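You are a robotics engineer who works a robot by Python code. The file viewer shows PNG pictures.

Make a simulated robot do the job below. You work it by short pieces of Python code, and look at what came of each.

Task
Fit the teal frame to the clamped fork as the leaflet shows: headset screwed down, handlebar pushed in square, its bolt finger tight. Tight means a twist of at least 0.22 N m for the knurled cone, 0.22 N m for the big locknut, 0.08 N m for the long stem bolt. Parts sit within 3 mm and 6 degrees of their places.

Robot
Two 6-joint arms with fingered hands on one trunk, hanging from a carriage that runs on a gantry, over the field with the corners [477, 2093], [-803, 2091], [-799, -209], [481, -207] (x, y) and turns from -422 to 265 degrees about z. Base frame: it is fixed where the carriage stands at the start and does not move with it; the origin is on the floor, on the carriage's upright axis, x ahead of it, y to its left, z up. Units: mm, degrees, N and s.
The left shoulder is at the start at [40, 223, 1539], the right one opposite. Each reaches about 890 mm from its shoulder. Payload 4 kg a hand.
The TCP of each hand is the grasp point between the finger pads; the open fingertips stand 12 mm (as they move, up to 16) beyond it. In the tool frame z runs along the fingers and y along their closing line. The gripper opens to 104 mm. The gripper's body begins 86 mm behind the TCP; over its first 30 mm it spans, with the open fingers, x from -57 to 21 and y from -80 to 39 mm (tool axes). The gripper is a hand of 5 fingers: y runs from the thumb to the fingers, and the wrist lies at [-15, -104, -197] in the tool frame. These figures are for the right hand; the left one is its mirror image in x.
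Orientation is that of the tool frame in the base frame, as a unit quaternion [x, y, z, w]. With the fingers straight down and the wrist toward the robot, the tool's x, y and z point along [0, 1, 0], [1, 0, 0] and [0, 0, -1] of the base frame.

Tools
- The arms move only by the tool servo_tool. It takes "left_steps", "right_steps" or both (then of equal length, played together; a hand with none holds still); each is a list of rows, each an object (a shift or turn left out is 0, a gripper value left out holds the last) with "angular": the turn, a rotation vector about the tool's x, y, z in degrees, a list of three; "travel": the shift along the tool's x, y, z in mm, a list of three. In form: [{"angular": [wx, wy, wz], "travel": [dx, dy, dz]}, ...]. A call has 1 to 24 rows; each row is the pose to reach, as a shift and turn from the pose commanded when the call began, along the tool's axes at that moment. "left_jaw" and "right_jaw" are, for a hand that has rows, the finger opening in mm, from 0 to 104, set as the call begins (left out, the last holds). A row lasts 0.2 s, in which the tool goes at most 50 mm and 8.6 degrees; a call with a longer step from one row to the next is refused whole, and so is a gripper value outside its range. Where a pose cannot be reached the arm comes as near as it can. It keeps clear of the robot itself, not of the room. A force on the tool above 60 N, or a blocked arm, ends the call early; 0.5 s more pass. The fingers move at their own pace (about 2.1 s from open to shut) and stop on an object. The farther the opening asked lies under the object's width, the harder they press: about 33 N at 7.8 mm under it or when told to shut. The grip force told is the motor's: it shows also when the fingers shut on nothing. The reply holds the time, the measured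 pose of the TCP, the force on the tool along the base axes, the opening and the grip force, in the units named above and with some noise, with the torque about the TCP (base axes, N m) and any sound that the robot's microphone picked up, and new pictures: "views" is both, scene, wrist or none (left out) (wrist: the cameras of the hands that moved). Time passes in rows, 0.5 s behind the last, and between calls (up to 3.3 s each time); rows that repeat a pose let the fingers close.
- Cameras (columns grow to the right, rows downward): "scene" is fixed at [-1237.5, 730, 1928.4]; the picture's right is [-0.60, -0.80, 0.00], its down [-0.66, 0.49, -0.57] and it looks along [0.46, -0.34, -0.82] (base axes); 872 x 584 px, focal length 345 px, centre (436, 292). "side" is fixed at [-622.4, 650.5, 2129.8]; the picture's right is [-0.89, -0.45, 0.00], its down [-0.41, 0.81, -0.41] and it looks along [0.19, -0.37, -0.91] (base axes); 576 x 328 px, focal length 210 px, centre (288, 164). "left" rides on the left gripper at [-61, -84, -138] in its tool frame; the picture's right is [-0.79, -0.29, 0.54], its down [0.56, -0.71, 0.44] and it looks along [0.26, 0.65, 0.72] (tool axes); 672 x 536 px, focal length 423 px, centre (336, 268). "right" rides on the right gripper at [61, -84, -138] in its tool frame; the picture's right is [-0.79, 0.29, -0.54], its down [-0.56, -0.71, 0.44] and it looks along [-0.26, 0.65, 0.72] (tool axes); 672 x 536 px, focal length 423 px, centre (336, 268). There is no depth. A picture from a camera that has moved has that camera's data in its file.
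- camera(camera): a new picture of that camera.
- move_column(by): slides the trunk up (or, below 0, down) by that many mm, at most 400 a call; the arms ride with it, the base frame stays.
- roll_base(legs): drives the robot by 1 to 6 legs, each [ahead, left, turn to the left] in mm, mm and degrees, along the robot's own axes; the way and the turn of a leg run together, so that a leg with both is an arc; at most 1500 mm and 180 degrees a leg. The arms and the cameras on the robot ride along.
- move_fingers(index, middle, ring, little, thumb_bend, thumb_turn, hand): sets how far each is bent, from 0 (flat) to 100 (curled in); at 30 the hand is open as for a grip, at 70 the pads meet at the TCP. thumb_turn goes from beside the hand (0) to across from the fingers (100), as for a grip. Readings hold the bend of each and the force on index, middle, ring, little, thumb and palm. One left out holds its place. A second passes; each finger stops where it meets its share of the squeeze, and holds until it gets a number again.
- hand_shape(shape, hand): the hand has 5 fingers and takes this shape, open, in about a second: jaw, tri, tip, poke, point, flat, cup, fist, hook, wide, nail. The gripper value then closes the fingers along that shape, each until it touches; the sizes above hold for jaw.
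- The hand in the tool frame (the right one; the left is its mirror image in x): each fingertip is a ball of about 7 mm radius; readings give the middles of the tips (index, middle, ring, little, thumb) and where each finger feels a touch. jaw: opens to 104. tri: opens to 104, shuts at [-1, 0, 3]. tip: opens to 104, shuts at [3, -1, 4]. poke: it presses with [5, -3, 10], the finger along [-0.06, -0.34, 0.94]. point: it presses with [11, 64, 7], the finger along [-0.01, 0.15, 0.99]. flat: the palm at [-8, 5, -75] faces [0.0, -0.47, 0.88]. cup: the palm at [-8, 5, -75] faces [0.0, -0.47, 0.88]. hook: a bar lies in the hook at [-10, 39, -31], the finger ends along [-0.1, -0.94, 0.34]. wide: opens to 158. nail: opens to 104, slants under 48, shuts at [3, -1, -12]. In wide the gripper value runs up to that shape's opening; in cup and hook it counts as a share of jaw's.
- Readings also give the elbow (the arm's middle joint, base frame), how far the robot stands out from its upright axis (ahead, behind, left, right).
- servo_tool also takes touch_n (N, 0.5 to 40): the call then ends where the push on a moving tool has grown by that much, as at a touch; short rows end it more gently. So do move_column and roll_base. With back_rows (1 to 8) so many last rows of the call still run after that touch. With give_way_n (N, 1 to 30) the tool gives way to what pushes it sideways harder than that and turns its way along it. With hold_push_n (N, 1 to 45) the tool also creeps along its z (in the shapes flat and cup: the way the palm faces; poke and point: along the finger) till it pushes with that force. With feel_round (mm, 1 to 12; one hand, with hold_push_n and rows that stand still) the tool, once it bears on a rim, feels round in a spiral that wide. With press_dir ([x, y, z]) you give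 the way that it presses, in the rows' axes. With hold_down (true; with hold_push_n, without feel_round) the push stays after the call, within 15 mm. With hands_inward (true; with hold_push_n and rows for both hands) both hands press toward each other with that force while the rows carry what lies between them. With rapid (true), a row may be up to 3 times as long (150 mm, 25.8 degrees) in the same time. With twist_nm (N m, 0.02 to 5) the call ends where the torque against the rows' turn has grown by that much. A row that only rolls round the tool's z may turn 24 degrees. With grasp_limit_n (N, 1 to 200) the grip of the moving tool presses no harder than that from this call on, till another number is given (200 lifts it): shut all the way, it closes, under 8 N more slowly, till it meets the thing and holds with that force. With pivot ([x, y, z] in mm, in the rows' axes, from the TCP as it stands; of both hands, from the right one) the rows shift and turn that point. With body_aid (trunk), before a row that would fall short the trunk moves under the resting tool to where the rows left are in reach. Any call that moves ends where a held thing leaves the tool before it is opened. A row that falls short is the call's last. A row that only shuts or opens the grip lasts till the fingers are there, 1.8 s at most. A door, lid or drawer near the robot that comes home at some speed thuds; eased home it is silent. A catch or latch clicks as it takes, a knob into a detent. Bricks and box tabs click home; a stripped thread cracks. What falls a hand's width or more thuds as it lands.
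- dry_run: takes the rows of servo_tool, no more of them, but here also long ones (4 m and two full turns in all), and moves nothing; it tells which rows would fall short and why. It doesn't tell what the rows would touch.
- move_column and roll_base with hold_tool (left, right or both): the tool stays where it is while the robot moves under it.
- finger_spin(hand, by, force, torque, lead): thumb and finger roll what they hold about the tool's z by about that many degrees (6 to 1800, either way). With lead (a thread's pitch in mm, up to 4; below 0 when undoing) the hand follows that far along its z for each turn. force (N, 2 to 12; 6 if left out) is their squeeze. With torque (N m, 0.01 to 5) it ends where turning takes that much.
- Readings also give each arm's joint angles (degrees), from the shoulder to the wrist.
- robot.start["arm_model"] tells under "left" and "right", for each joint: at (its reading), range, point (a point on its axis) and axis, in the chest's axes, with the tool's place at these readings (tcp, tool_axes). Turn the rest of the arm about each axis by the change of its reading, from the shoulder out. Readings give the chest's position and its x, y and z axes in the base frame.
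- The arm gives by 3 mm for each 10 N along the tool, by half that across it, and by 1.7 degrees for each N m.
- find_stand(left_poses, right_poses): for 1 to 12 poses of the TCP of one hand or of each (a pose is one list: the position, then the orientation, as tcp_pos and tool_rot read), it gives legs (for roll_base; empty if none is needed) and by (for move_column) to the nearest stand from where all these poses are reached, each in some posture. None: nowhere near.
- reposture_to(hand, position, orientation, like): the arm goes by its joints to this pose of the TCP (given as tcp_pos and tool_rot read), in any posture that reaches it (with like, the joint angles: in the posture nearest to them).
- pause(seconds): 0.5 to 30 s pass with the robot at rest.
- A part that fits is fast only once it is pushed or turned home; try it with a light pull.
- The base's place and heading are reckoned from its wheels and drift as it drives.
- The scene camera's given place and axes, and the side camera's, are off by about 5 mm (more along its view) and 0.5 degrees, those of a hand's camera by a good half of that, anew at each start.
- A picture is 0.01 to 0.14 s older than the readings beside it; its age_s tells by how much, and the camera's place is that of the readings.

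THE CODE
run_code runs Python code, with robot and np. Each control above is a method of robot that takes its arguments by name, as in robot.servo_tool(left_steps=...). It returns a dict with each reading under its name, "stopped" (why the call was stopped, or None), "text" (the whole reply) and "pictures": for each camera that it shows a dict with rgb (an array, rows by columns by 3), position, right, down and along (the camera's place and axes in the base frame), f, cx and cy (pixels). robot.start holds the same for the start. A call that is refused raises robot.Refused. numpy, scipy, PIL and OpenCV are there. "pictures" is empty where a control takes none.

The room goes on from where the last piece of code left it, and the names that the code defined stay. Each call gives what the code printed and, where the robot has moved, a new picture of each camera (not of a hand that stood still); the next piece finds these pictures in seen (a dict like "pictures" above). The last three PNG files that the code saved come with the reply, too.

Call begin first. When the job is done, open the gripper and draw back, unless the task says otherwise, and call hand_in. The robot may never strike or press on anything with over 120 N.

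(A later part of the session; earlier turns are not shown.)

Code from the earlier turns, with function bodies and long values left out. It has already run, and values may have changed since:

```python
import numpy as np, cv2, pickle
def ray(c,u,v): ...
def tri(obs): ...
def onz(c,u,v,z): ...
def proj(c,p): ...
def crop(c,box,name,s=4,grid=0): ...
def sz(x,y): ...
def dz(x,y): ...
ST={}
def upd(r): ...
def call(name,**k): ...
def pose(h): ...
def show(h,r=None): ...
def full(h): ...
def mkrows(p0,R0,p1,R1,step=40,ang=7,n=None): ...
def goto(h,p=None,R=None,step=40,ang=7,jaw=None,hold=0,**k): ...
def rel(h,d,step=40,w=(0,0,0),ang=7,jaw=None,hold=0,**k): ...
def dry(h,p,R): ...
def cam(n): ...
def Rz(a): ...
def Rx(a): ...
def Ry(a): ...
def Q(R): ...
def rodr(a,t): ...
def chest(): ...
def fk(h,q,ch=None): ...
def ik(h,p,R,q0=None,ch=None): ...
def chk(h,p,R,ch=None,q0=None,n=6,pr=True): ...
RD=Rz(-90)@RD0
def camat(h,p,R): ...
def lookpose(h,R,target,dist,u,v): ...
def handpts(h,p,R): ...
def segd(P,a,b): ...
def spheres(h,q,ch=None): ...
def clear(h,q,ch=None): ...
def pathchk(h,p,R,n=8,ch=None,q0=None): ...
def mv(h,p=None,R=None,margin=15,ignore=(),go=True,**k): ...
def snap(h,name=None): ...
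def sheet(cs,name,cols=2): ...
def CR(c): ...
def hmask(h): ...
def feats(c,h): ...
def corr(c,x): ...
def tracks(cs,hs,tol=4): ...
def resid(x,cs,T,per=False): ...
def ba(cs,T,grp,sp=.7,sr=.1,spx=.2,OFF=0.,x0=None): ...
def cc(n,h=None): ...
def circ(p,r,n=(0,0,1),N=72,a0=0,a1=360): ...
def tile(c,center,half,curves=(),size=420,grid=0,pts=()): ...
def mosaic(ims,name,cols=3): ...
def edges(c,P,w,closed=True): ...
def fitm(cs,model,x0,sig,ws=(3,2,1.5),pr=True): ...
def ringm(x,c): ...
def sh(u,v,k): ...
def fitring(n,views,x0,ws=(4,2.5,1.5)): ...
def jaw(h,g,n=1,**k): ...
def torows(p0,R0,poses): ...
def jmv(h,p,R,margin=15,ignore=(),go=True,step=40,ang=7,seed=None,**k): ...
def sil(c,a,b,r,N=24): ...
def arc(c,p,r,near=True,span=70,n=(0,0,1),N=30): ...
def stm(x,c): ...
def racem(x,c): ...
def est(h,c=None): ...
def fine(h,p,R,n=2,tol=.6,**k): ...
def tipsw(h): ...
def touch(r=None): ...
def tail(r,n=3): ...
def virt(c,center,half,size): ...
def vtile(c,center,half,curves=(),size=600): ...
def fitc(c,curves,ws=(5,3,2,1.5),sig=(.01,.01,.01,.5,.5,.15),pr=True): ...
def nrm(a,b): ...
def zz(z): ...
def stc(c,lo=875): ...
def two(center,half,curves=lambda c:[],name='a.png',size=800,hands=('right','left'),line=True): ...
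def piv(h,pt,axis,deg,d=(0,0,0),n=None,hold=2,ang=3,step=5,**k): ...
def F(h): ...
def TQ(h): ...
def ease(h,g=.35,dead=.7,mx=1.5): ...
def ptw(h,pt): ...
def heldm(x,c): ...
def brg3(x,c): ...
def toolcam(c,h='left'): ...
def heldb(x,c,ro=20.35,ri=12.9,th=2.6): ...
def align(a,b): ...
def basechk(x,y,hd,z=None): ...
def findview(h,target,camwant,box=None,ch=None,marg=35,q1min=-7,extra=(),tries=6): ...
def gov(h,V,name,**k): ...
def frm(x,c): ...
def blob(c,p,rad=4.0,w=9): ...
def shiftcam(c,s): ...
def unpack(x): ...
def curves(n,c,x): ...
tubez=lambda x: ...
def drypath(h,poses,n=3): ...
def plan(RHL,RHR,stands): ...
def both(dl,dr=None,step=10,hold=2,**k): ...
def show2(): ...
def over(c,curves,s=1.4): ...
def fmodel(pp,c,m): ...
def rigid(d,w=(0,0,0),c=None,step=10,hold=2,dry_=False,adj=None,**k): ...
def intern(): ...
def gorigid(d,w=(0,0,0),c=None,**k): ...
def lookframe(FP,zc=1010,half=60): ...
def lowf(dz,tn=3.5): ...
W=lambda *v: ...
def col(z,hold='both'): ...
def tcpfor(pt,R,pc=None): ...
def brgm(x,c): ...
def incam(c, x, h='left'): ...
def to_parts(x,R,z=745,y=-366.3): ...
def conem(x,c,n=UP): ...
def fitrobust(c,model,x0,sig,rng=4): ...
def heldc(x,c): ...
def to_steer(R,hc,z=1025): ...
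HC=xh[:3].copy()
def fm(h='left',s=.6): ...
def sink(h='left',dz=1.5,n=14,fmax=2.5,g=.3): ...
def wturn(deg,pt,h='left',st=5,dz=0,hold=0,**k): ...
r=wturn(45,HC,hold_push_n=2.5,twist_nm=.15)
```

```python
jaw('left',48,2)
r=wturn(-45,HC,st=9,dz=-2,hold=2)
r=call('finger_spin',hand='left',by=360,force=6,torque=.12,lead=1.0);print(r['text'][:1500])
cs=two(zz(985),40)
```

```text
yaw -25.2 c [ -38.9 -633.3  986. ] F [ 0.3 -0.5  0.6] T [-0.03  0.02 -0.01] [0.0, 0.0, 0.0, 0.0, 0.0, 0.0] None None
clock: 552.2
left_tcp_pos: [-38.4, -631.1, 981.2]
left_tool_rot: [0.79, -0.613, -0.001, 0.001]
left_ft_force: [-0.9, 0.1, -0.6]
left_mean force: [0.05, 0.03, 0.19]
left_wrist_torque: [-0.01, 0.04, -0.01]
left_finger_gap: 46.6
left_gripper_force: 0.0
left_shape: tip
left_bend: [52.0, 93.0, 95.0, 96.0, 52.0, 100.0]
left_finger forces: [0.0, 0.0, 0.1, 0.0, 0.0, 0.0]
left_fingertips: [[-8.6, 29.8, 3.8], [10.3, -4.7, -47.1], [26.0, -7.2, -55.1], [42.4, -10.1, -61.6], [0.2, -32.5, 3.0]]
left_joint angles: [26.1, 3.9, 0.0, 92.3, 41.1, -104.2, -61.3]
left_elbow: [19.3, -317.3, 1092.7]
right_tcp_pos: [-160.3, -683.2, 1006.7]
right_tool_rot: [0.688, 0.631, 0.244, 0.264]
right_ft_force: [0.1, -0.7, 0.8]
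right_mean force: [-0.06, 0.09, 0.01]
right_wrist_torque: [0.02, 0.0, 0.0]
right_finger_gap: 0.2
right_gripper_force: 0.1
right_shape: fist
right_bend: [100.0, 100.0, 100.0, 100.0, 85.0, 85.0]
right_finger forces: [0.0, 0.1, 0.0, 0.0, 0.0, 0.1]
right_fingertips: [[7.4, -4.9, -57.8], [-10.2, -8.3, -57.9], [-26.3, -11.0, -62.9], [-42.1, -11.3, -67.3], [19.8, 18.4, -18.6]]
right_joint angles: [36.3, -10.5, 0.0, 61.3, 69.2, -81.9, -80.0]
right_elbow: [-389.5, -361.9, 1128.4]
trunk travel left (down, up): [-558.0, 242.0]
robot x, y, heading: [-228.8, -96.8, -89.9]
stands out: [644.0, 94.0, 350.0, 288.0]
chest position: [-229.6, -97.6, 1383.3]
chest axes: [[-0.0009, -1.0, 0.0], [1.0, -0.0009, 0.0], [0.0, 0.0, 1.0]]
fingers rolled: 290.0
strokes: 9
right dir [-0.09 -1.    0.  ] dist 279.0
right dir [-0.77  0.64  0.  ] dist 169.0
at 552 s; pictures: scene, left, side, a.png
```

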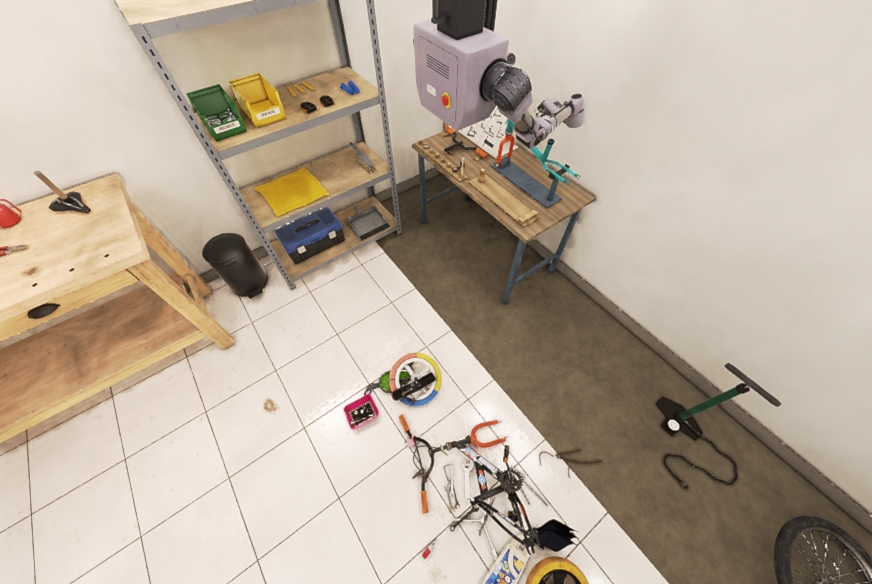

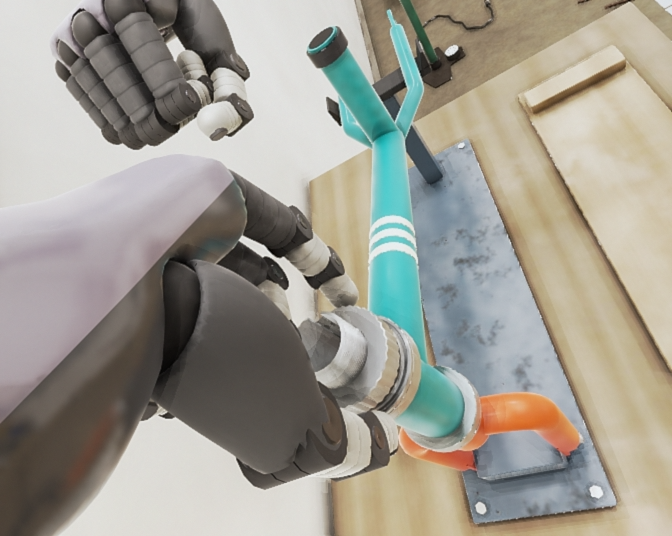

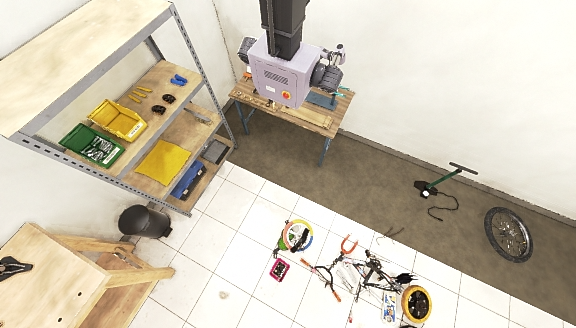

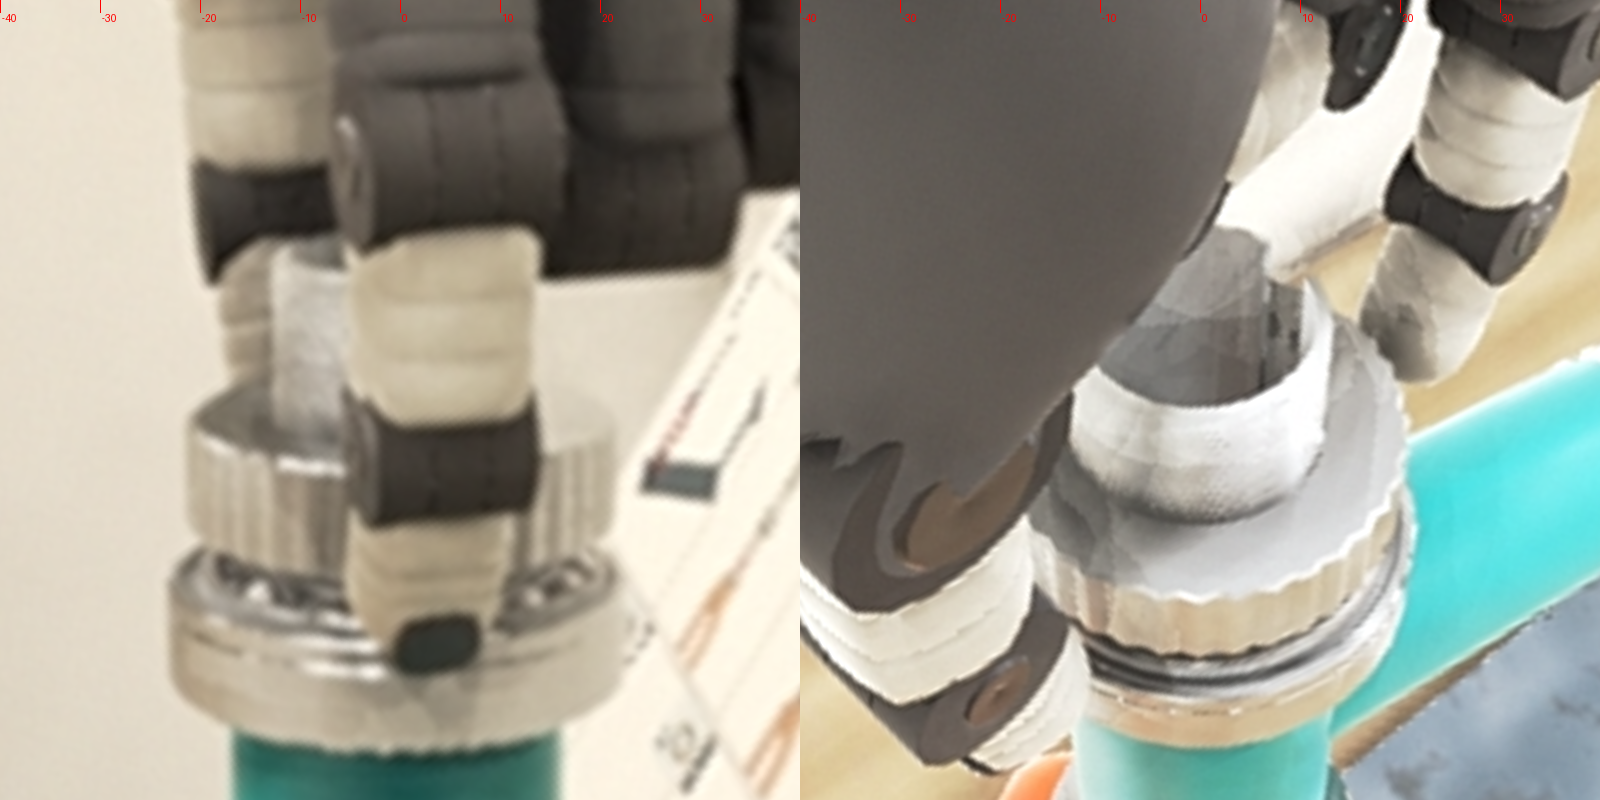

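```python
print(r['text'][1350:]);print(r['stopped']);print([k for k in r.keys()])
```

```text
est axes: [[-0.0009, -1.0, 0.0], [1.0, -0.0009, 0.0], [0.0, 0.0, 1.0]]
fingers rolled: 290.0
strokes: 9
None
['stopped', 'text', 'clock', 'left_tcp_pos', 'left_tool_rot', 'left_ft_force', 'left_mean force', 'left_wrist_torque', 'left_finger_gap', 'left_gripper_force', 'left_shape', 'left_bend', 'left_finger forces', 'left_fingertips', 'left_joint angles', 'left_elbow', 'right_tcp_pos', 'right_tool_rot', 'right_ft_force', 'right_mean force', 'right_wrist_torque', 'right_finger_gap', 'right_gripper_force', 'right_shape', 'right_bend', 'right_finger forces', 'right_fingertips', 'right_joint angles', 'right_elbow', 'trunk travel left (down, up)', 'robot x, y, heading', 'stands out', 'chest position', 'chest axes', 'fingers rolled', 'strokes', 'pictures']
at 552 s; pictures: none, as the robot has not moved
```

```python
def yawof(h='left'):
    R=pose(h)[1];return np.degrees(np.arctan2(R[1,0],R[0,0]))
def arcto(yaw,cen,hc,h='left',st=12,hold=2,**k):
    p,R=pose(h);y0=yawof(h);c0=p+R@hc;n=max(1,int(np.ceil(abs(yaw-y0)/st)));poses=[]
    for i in range(1,n+1):
        Ri=Rz(y0+(yaw-y0)*i/n)@RD;s=min(1,i/min(n,3));ci=c0+(np.array(cen)-c0)*s;poses.append((ci-Ri@hc,Ri))
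    k[h+'_steps']=torows(p,R,poses+[poses[-1]]*hold);return call('servo_tool',**k)
HS=np.array([-4.3,-2.2,0.])
def stroke(ztop,y0=8,deg=90,grip=12,tw=.12,op=50,st=6,cen=None,hs=None,lead=1.):
    hs=HS if hs is None else hs
    jaw('left',op,1)
    cen=zz(ztop) if cen is None else np.r_[cen[:2],ztop]
    arcto(y0,cen,hs,st=8)
    jaw('left',15,3,grasp_limit_n=grip);f=F('left');g=ST['left_finger_gap']
    print('grip F',f,'gap',g,'c',ptw('left',hs).round(1),end=' | ')
    return wturn(deg,hs,st=st,dz=lead*deg/360,twist_nm=tw)
def conez():
    c=cc(snap('right'));return c
for i in range(2): r=stroke(982.5)
jaw('left',50,1);arcto(-25,zz(982.5),HS,st=8)
cs=two(zz(985),40)
```

```text
grip F [0.9 1.3 0. ] gap 36.7 c [ -37.3 -633.7  982.5] | yaw -99.7 c [ -38.8 -634.7  981.8] F [-0.5 -1.8  0.4] T [-0.02  0.01  0.04] [12.0, 0.0, 0.0, 0.0, 10.8, 0.1] None None
grip F [-0.6 -0.2  0.2] gap 36.2 c [ -39.2 -634.1  982.5] | yaw -100.4 c [ -38.6 -633.7  982.8] F [-1.   3.3  1.6] T [-0.02  0.02  0.03] [12.5, 0.0, 0.0, 0.0, 11.0, 0.0] None None
right dir [-0.09 -1.    0.  ] dist 279.0
right dir [-0.99 -0.14  0.  ] dist 168.0
at 574 s; pictures: scene, left, side, a.png
```

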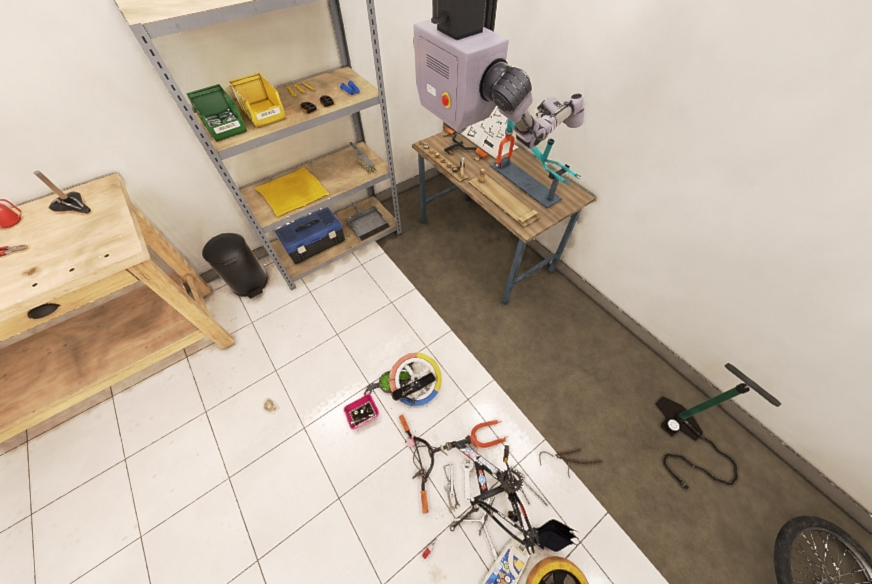

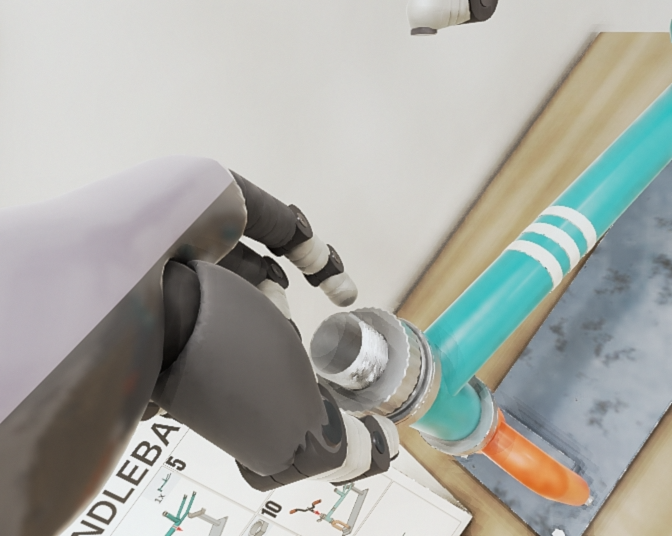

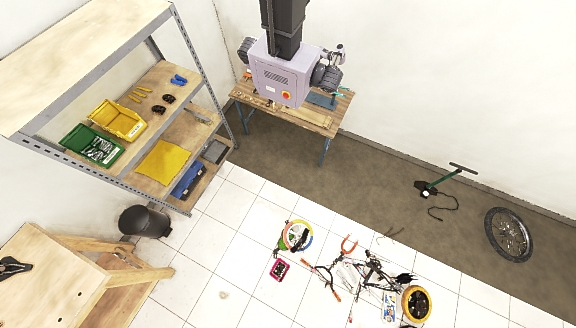

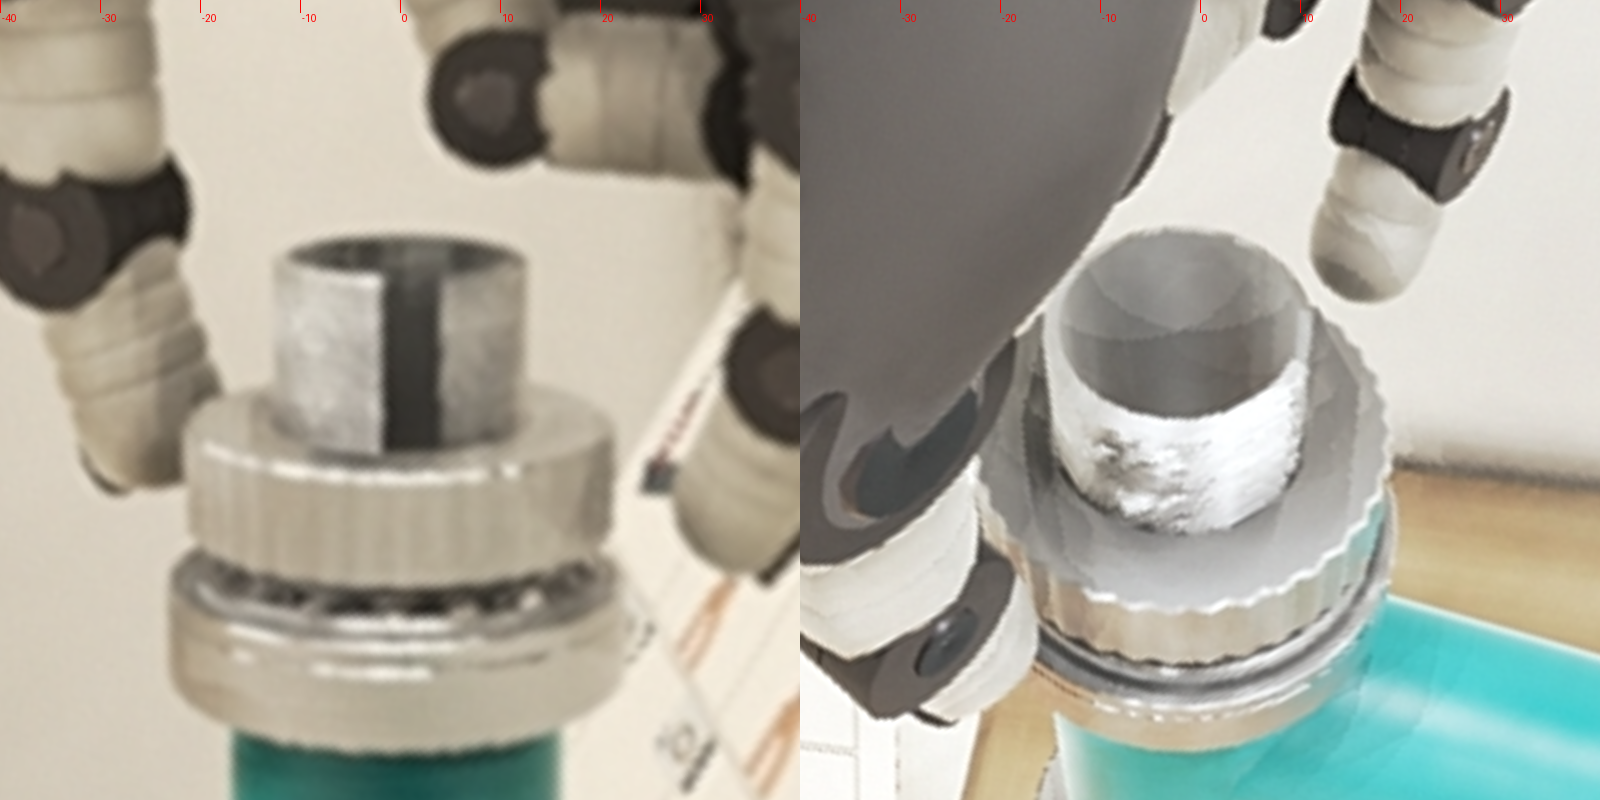

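```python
def ztop_est(ref=(458,983.7)):
    pass
zt=981.5
for i in range(3):
    r=stroke(zt,y0=-12,deg=85,lead=2.)
    zt-=.5
    if r['stopped']:break
jaw('left',50,1);arcto(-25,zz(zt+1),HS,st=8)
cs=two(zz(985),40)
```

```text
grip F [0.1 1.6 0.3] gap 36.0 c [ -39.7 -633.8  980.7] | yaw -96.9 c [ -39.7 -632.2  980.5] F [ 0.9  4.6 -0.5] T [ 0.   -0.06  0.03] [11.6, 0.0, 0.0, 0.0, 11.4, 0.0] None None
grip F [0.7 1.4 0.2] gap 35.8 c [ -37.6 -634.2  981.6] | yaw -97.1 c [ -39.7 -634.1  981.1] F [-0.5  3.6  0.9] T [ 0.04 -0.01  0.06] [11.4, 0.1, 0.0, 0.0, 10.5, 0.0] None None
grip F [ 0.1  0.7 -0.1] gap 35.7 c [ -37.8 -631.7  978.9] | yaw -97.4 c [ -38.6 -632.7  978.5] F [0.3 2.6 0.5] T [0.07 0.01 0.03] [12.0, 0.0, 0.0, 0.0, 12.4, 0.0] None None
right dir [-0.09 -1.    0.  ] dist 279.0
right dir [-0.99 -0.16  0.  ] dist 170.0
at 604 s; pictures: scene, side, a.png
```

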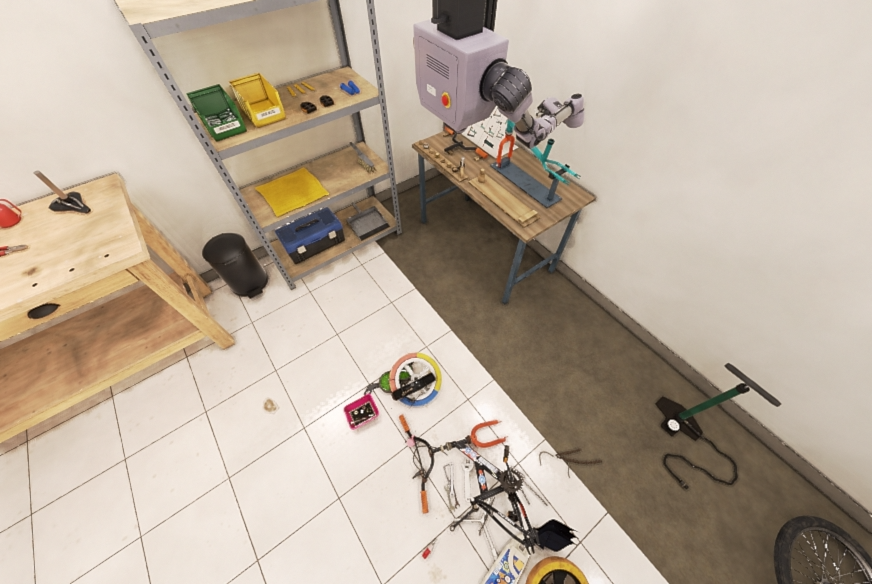

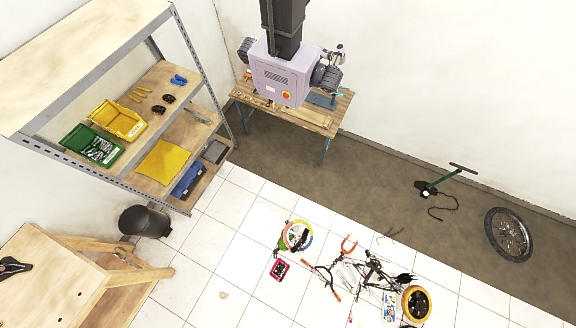

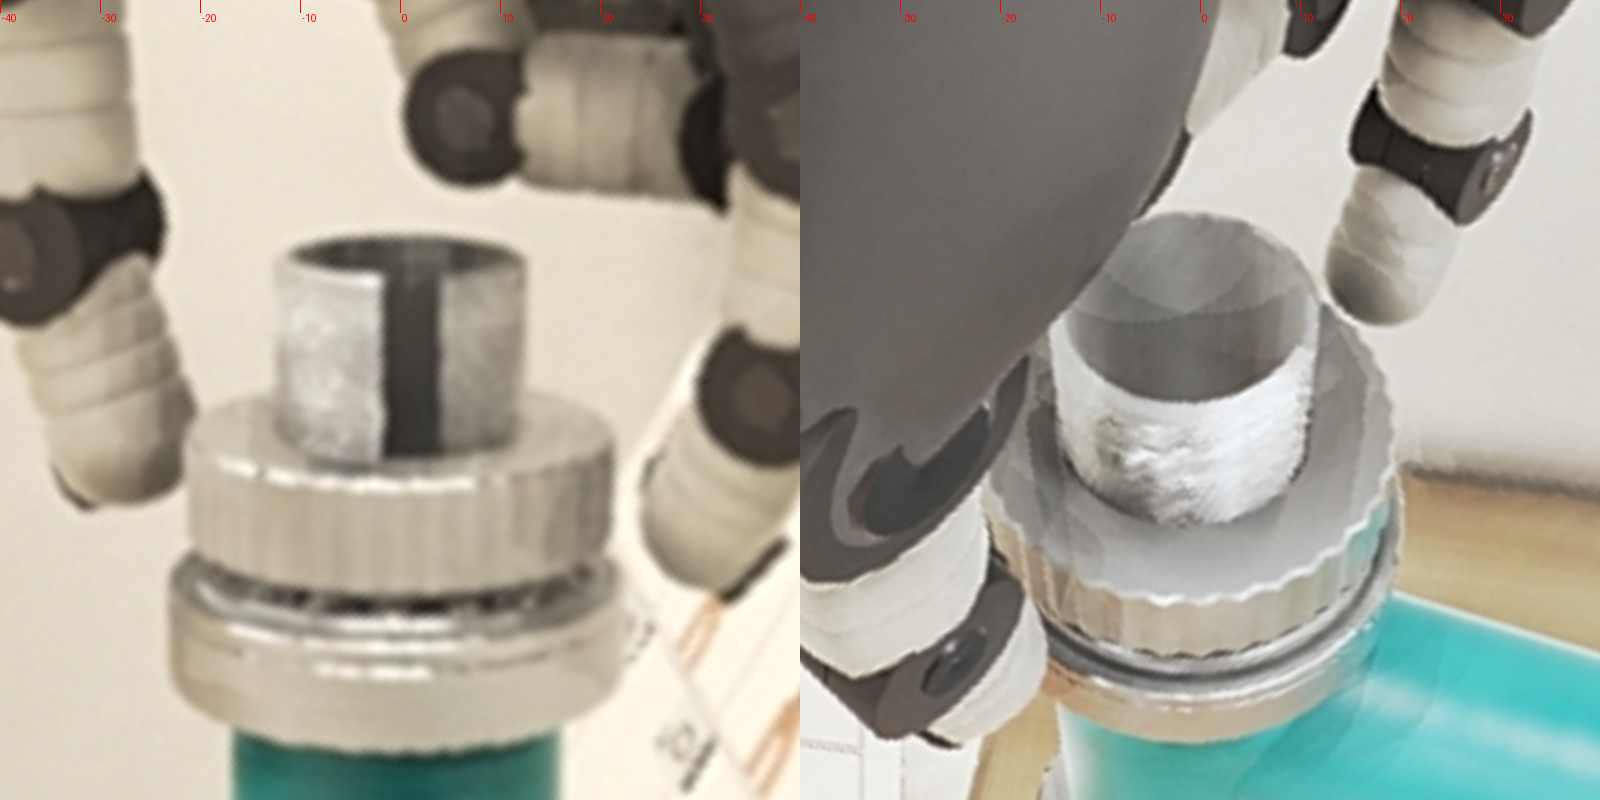

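```python
for i in range(6):
    r=stroke(981.3,y0=-12,deg=85,lead=1.06)
    if r['stopped']:break
jaw('left',50,1);arcto(-25,zz(982),HS,st=8)
cs=two(zz(985),40)
```

```text
grip F [-0.7  1.8 -0.9] gap 35.8 c [ -37.6 -631.9  980.6] | yaw -97.0 c [ -38.8 -633.9  979.5] F [ 0.8  1.2 -0.6] T [ 0.03 -0.02  0.03] [11.4, 0.1, 0.0, 0.1, 12.3, 0.1] None None
grip F [-0.5  0.6  0.5] gap 37.4 c [ -37.8 -631.7  981.6] | yaw -97.4 c [ -38.4 -634.3  982.1] F [-0.4 -2.6  0.7] T [-0.04 -0.02  0.04] [8.9, 0.1, 0.0, 0.0, 9.6, 0.1] None None
grip F [-0.2  0.   0.6] gap 39.4 c [ -37.5 -632.   981.2] | yaw -96.9 c [ -38.1 -632.7  979.5] F [ 0.4 -0.6  0.8] T [0.   0.   0.03] [4.2, 0.0, 0.1, 0.1, 5.3, 0.0] None None
grip F [-0.8  0.3 -0.2] gap 35.7 c [ -38.5 -633.4  982. ] | yaw -97.2 c [ -38.2 -631.6  981.6] F [-0.5  0.6  0. ] T [0.02 0.02 0.05] [12.3, 0.0, 0.0, 0.0, 11.4, 0.0] None None
grip F [0.  3.3 1. ] gap 36.4 c [ -39.5 -634.7  981. ] | yaw -97.2 c [ -37.9 -632.6  982.7] F [0.9 4.2 1.4] T [ 0.   -0.05  0.04] [10.8, 0.0, 0.0, 0.0, 11.2, 0.1] None None
grip F [-0.3  3.7 -0.5] gap 37.3 c [ -38.7 -633.2  982.2] | yaw -97.0 c [ -38.8 -634.5  979.9] F [-1.6  2.   0.3] T [-0.01  0.07  0.06] [12.5, 0.0, 0.0, 0.0, 10.7, 0.0] None None
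right dir [-0.09 -1.    0.  ] dist 279.0
right dir [-0.99 -0.16  0.  ] dist 167.0
at 662 s; pictures: scene, side, a.png
```

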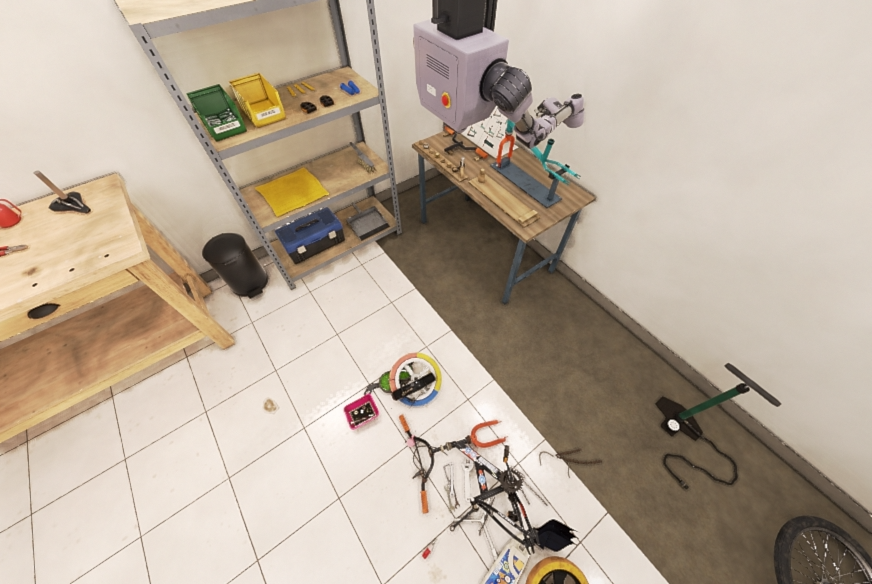

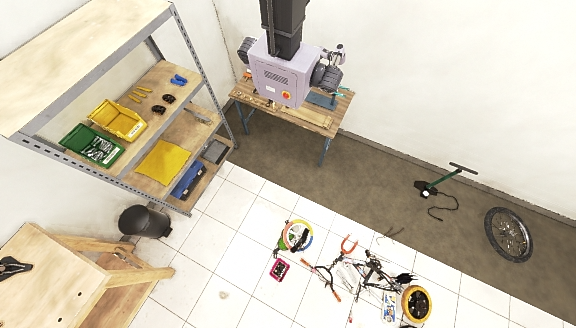

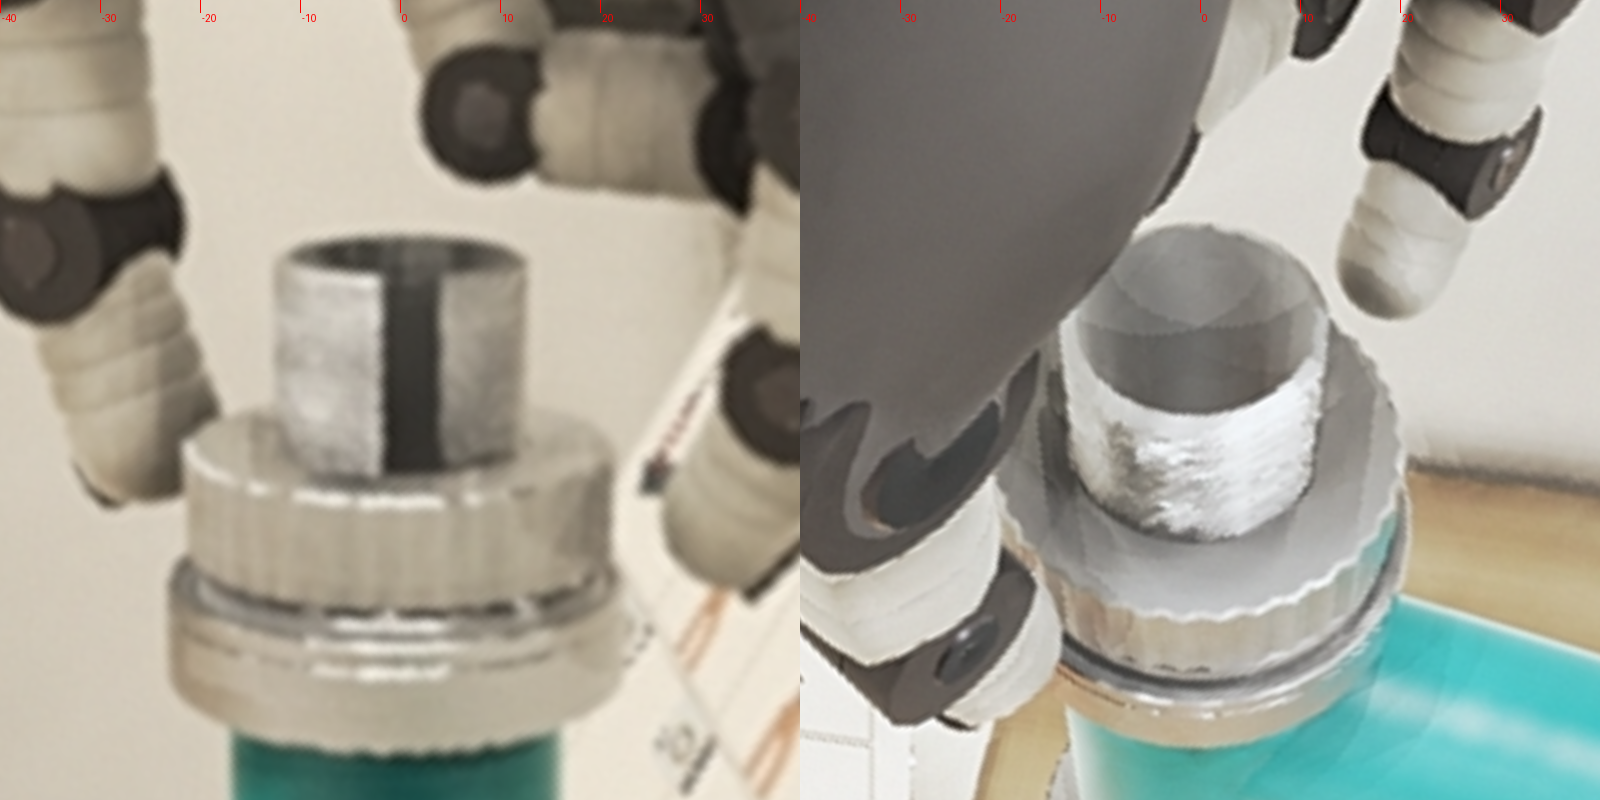

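```python
for i in range(6):
    r=stroke(979.8,y0=-12,deg=85,lead=1.06,grip=14)
    if r['stopped'] or TQ('left')[2]>.11:break
print(r['text'][:300])
cs=two(zz(985),40)
```

```text
grip F [0.1 2.7 0.6] gap 36.7 c [ -38.7 -632.9  978.8] | yaw -82.0 c [ -38.1 -635.3  978.4] F [-0.5  0.2 -0.6] T [-0.03  0.04  0.11] [13.8, 0.0, 0.1, 0.0, 11.9, 0.0] stopped in row 13 (left hand): the torque grew by the amount asked; the commanded pose is now the measured one None
clock: 668.6
left_tcp_pos: [-39.7, -639.9, 978.4]
left_tool_rot: [0.755, -0.656, 0.0, 0.0]
left_ft_force: [-0.5, 0.2, -0.6]
left_wrist_torque: [-0.03, 0.04, 0.11]
left_finger_gap: 36.4
left_gripper_force: 14.0
left_shape: tip
left_bend: [58.0, 100.0, 100.0, 100.0, 56.0, 100.0]
left_finger forces: [1
right dir [-0.09 -1.    0.  ] dist 279.0
right dir [-0.66  0.75  0.  ] dist 163.0
at 669 s; pictures: scene, left, side, a.png
```

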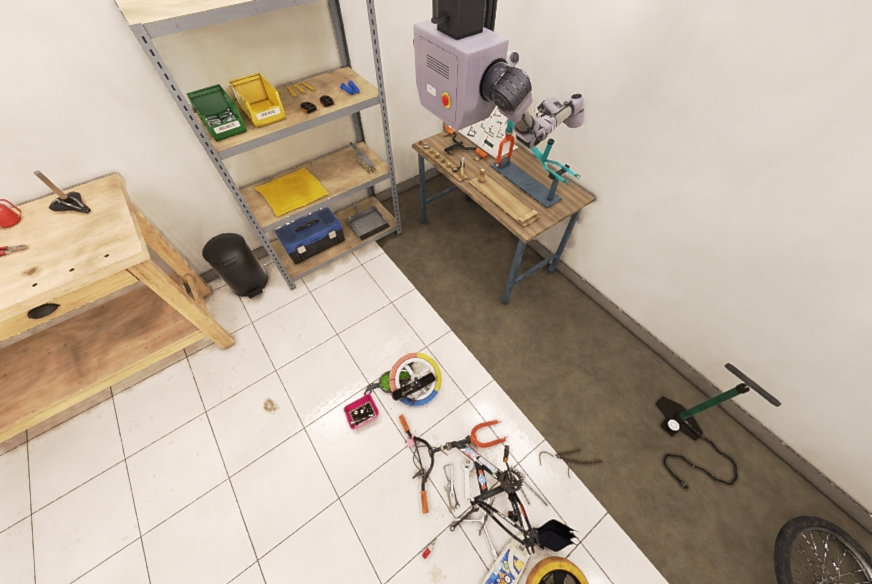

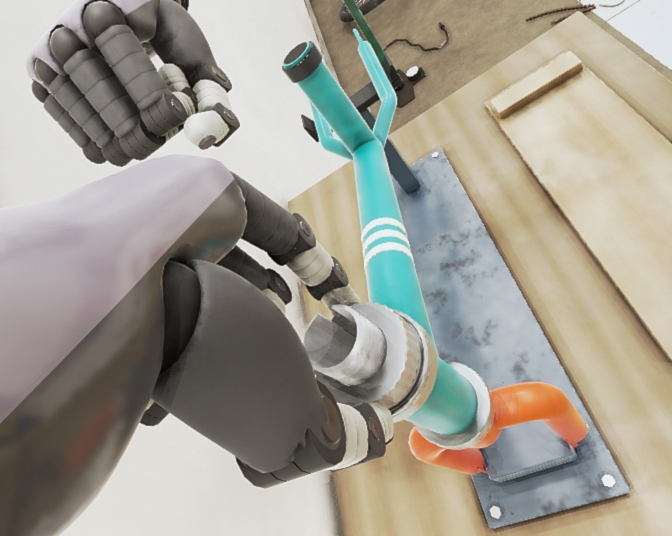

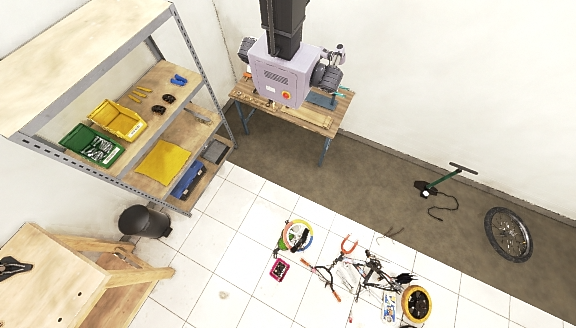

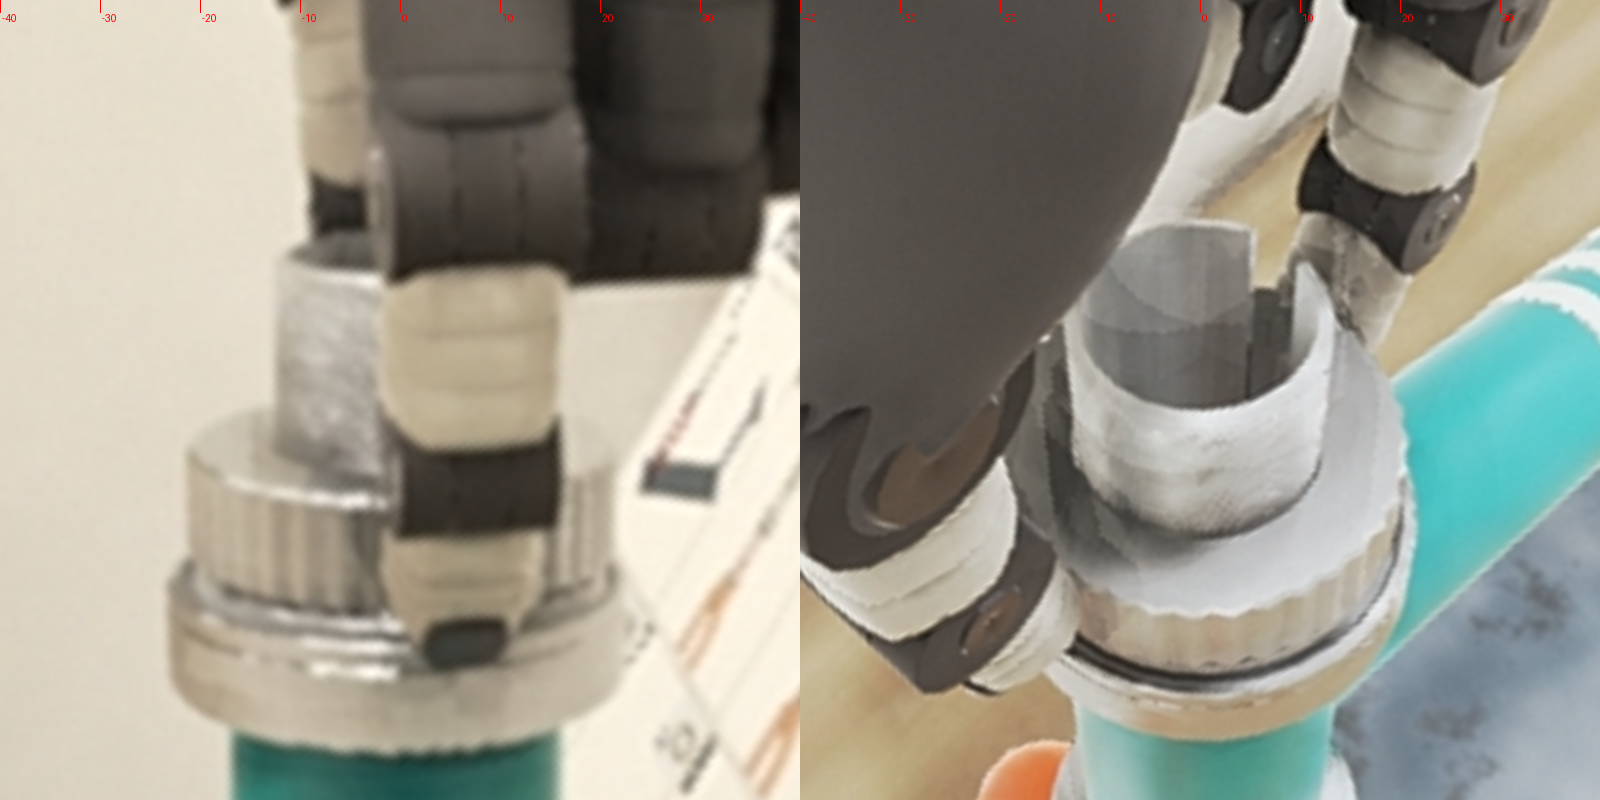

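```python
def tqax(pt,h='left',n=4):
    T=[];Fs=[]
    for i in range(n):
        call('pause',seconds=.5);p,R=pose(h);f=np.array(ST[h+'_mean force']);T.append(np.array(TQ(h))-np.cross(R@np.array(pt)/1000,f));Fs.append(f)
    return np.mean(T,0),np.mean(Fs,0)
jaw('left',50,1);arcto(-18,zz(979.3),HS,st=8)
T0,F0=tqax(HS);print('zero',T0,F0)
jaw('left',15,3,grasp_limit_n=30);T,f=tqax(HS);print('grip',T,f,ST['left_finger forces'])
for i in range(12):
    r=wturn(3,HS,st=1,hold=1,twist_nm=.3);T,f=tqax(HS,n=2);print('   T',T.round(3),f)
    if T[2]-T0[2]>.31:break
```

```text
zero [ 0.01  0.   -0.01] [ 0.01 -0.27 -0.02]
grip [-0.   -0.   -0.05] [2.89 0.47 0.18] [25.5, 0.1, 0.0, 0.0, 28.5, 0.1]
yaw -20.8 c [ -36.4 -633.8  978.3] F [ 4.9 -0.9 -0.3] T [-0.09  0.01 -0.01] [27.9, 0.1, 0.1, 0.1, 29.4, 0.0] None None
   T [-0.04 -0.04 -0.07] [ 4.02 -1.08  0.11]
yaw -23.8 c [ -36.  -634.1  978.5] F [ 6.3 -2.5 -0.6] T [-0.03  0.02  0.04] [28.8, 0.0, 0.0, 0.0, 29.0, 0.0] None None
   T [-0.03 -0.    0.04] [ 6.66 -2.95  0.15]
yaw -26.5 c [ -34.5 -634.4  980. ] F [ 6.7 -5.  -0.9] T [-0.07 -0.04  0.1 ] [29.5, 0.0, 0.0, 0.0, 27.9, 0.1] None None
   T [-0.04 -0.03  0.13] [ 5.13 -3.97 -0.08]
yaw -29.5 c [ -35.8 -634.1  978.7] F [ 5.4 -2.6 -0.1] T [-0.01 -0.01  0.09] [28.4, 0.0, 0.1, 0.1, 28.2, 0.1] None None
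   T [-0.04  0.    0.1 ] [ 5.65 -2.59  0.  ]
yaw -32.5 c [ -36.4 -636.2  978.7] F [ 4.4 -2.3  0.6] T [-0.01  0.01  0.1 ] [28.2, 0.1, 0.1, 0.1, 28.3, 0.0] None None
   T [-0.03 -0.01  0.13] [ 4.39 -1.71  0.14]
yaw -35.5 c [ -37.4 -634.5  978.9] F [ 5.1 -1.3 -0.3] T [-0.02  0.04  0.08] [27.7, 0.0, 0.1, 0.1, 28.4, 0.0] None None
   T [-0.04  0.02  0.1 ] [ 4.39 -1.34 -0.38]
yaw -38.5 c [ -37.4 -634.7  979. ] F [ 4.3 -1.9  0. ] T [-0.05  0.01  0.1 ] [27.9, 0.0, 0.0, 0.1, 28.1, 0.1] None None
   T [-0.06  0.02  0.13] [ 4.27 -2.31 -0.16]
yaw -41.6 c [ -36.5 -634.6  979.5] F [ 3.4 -4.4  0.2] T [-0.02  0.    0.1 ] [27.9, 0.1, 0.0, 0.0, 27.9, 0.0] None None
   T [-0.03  0.01 -0.03] [ 3.7  -3.58 -0.22]
yaw -44.7 c [ -36.1 -634.6  979.1] F [ 5.  -6.3 -0.5] T [-0.07  0.01  0.1 ] [29.3, 0.1, 0.0, 0.1, 28.1, 0.1] None None
   T [-0.07  0.01  0.1 ] [ 5.02 -5.8   0.04]
yaw -47.5 c [ -36.3 -634.7  979.3] F [ 3.6 -5.5  1. ] T [-0.06 -0.01  0.15] [29.3, 0.0, 0.0, 0.0, 27.4, 0.0] None None
   T [-0.06 -0.01  0.17] [ 4.28 -5.46  0.07]
yaw -50.6 c [ -37.2 -633.8  980.2] F [ 3.6 -6.5  0. ] T [-0.06  0.02  0.23] [29.8, 0.0, 0.1, 0.1, 26.9, 0.0] None None
   T [-0.06 -0.01  0.22] [ 3.63 -6.03 -0.22]
yaw -53.5 c [ -36.1 -635.8  979. ] F [ 3.3 -3.6  0.4] T [-0.03 -0.04  0.2 ] [28.4, 0.0, 0.0, 0.0, 27.2, 0.0] None None
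   T [-0.05  0.    0.22] [ 3.63 -3.86 -0.35]
at 701 s; pictures: scene, left, side
```

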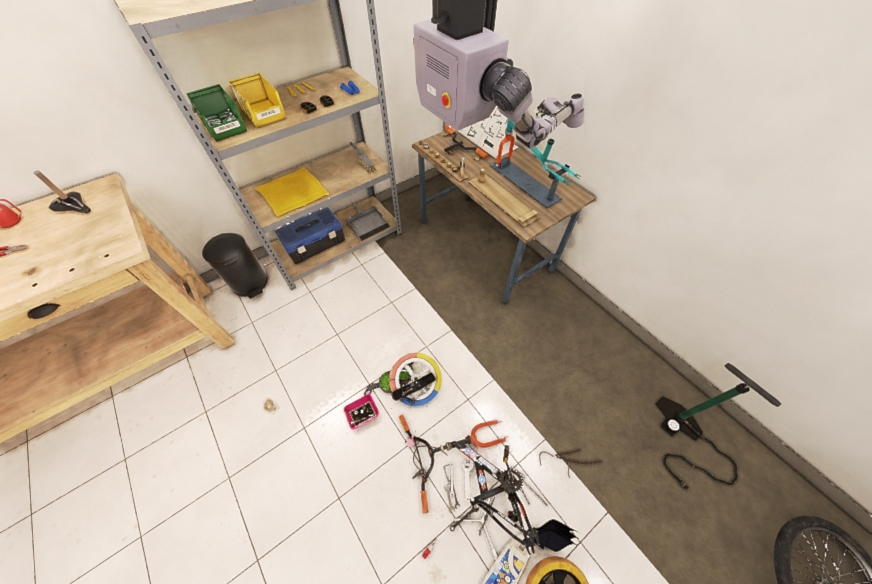

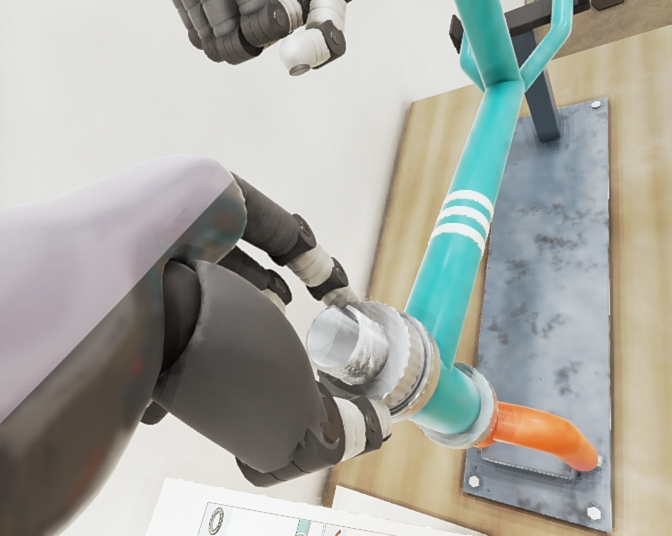

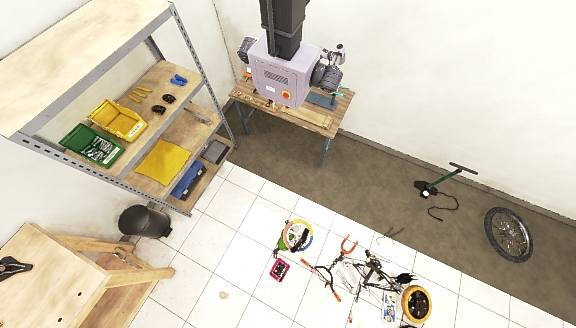

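```python
def tighten(target,pt,n=10,d=3,T0=0):
    T,f=tqax(pt,n=2)
    for i in range(n):
        p,R=pose('left');e=R.T@(np.clip(f*np.array([.15,.15,.25]),-.8,.8))
        m=int(d)
        rows=[{'angular':[0,0,d*(j+1)/m],'travel':list(e*(j+1)/m)} for j in range(m)]
        r=call('servo_tool',left_steps=rows+[rows[-1]],pivot=[float(v) for v in pt]);T,f=tqax(pt,n=3)
        print('yaw',yawof().round(1),'T',T.round(3),'F',f,ST['left_finger forces'],ST['left_finger_gap'],r['stopped'],r.get('heard'))
        if T[2]-T0>target:break
    return T
T=tighten(.35,HS,12)
```

```text
yaw -55.9 T [-0.04  0.02  0.24] F [ 2.46 -3.52  0.06] [27.4, 0.0, 0.1, 0.1, 25.7, 0.0] 30.4 None None
yaw -59.6 T [-0.04  0.03  0.2 ] F [ 2.24 -5.7   0.14] [28.2, 0.0, 0.0, 0.0, 26.4, 0.0] 30.3 None None
yaw -62.3 T [-0.   -0.02  0.17] F [ 3.14 -3.52 -0.21] [25.9, 0.0, 0.0, 0.1, 26.2, 0.0] 30.3 None None
yaw -65.8 T [-0.01  0.01  0.1 ] F [ 0.28 -2.24 -0.18] [26.9, 0.0, 0.0, 0.0, 26.3, 0.1] 30.2 None None
yaw -68.2 T [-0.01 -0.01  0.19] F [ 0.16 -3.35  0.03] [28.2, 0.0, 0.0, 0.0, 26.1, 0.0] 30.7 None None
yaw -71.3 T [-0.01  0.    0.24] F [ 0.68 -1.65  0.05] [27.0, 0.0, 0.0, 0.0, 26.1, 0.1] 29.9 None None
yaw -74.1 T [-0.02  0.01  0.25] F [-0.49 -0.92 -0.19] [27.0, 0.0, 0.1, 0.0, 25.6, 0.0] 29.9 None None
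yaw -77.1 T [-0.03  0.07  0.25] F [ 1.25 -4.03 -0.14] [26.2, 0.1, 0.1, 0.0, 25.2, 0.0] 24.8 None None
yaw -80.8 T [-0.02  0.01 -0.02] F [ -2.8  -13.09  -0.02] [24.2, 0.1, 0.0, 0.1, 26.3, 0.0] 21.3 None None
yaw -83.9 T [-0.08 -0.04 -0.09] F [ -1.89 -16.58   0.11] [25.2, 0.0, 0.0, 0.0, 28.9, 0.0] 21.5 None None
yaw -86.8 T [-0.09 -0.05 -0.1 ] F [ -0.36 -17.21   0.14] [24.4, 0.0, 0.0, 0.1, 30.2, 0.0] 21.8 None None
yaw -89.8 T [ 0.08 -0.1  -0.11] F [-5.98 -5.59  4.86] [12.3, 0.0, 0.0, 0.0, 13.7, 0.0] 15.8 stopped in row 4 (left hand): the held thing left the tool; the commanded pose is now the measured one None
at 733 s; pictures: scene, right, left, side
```

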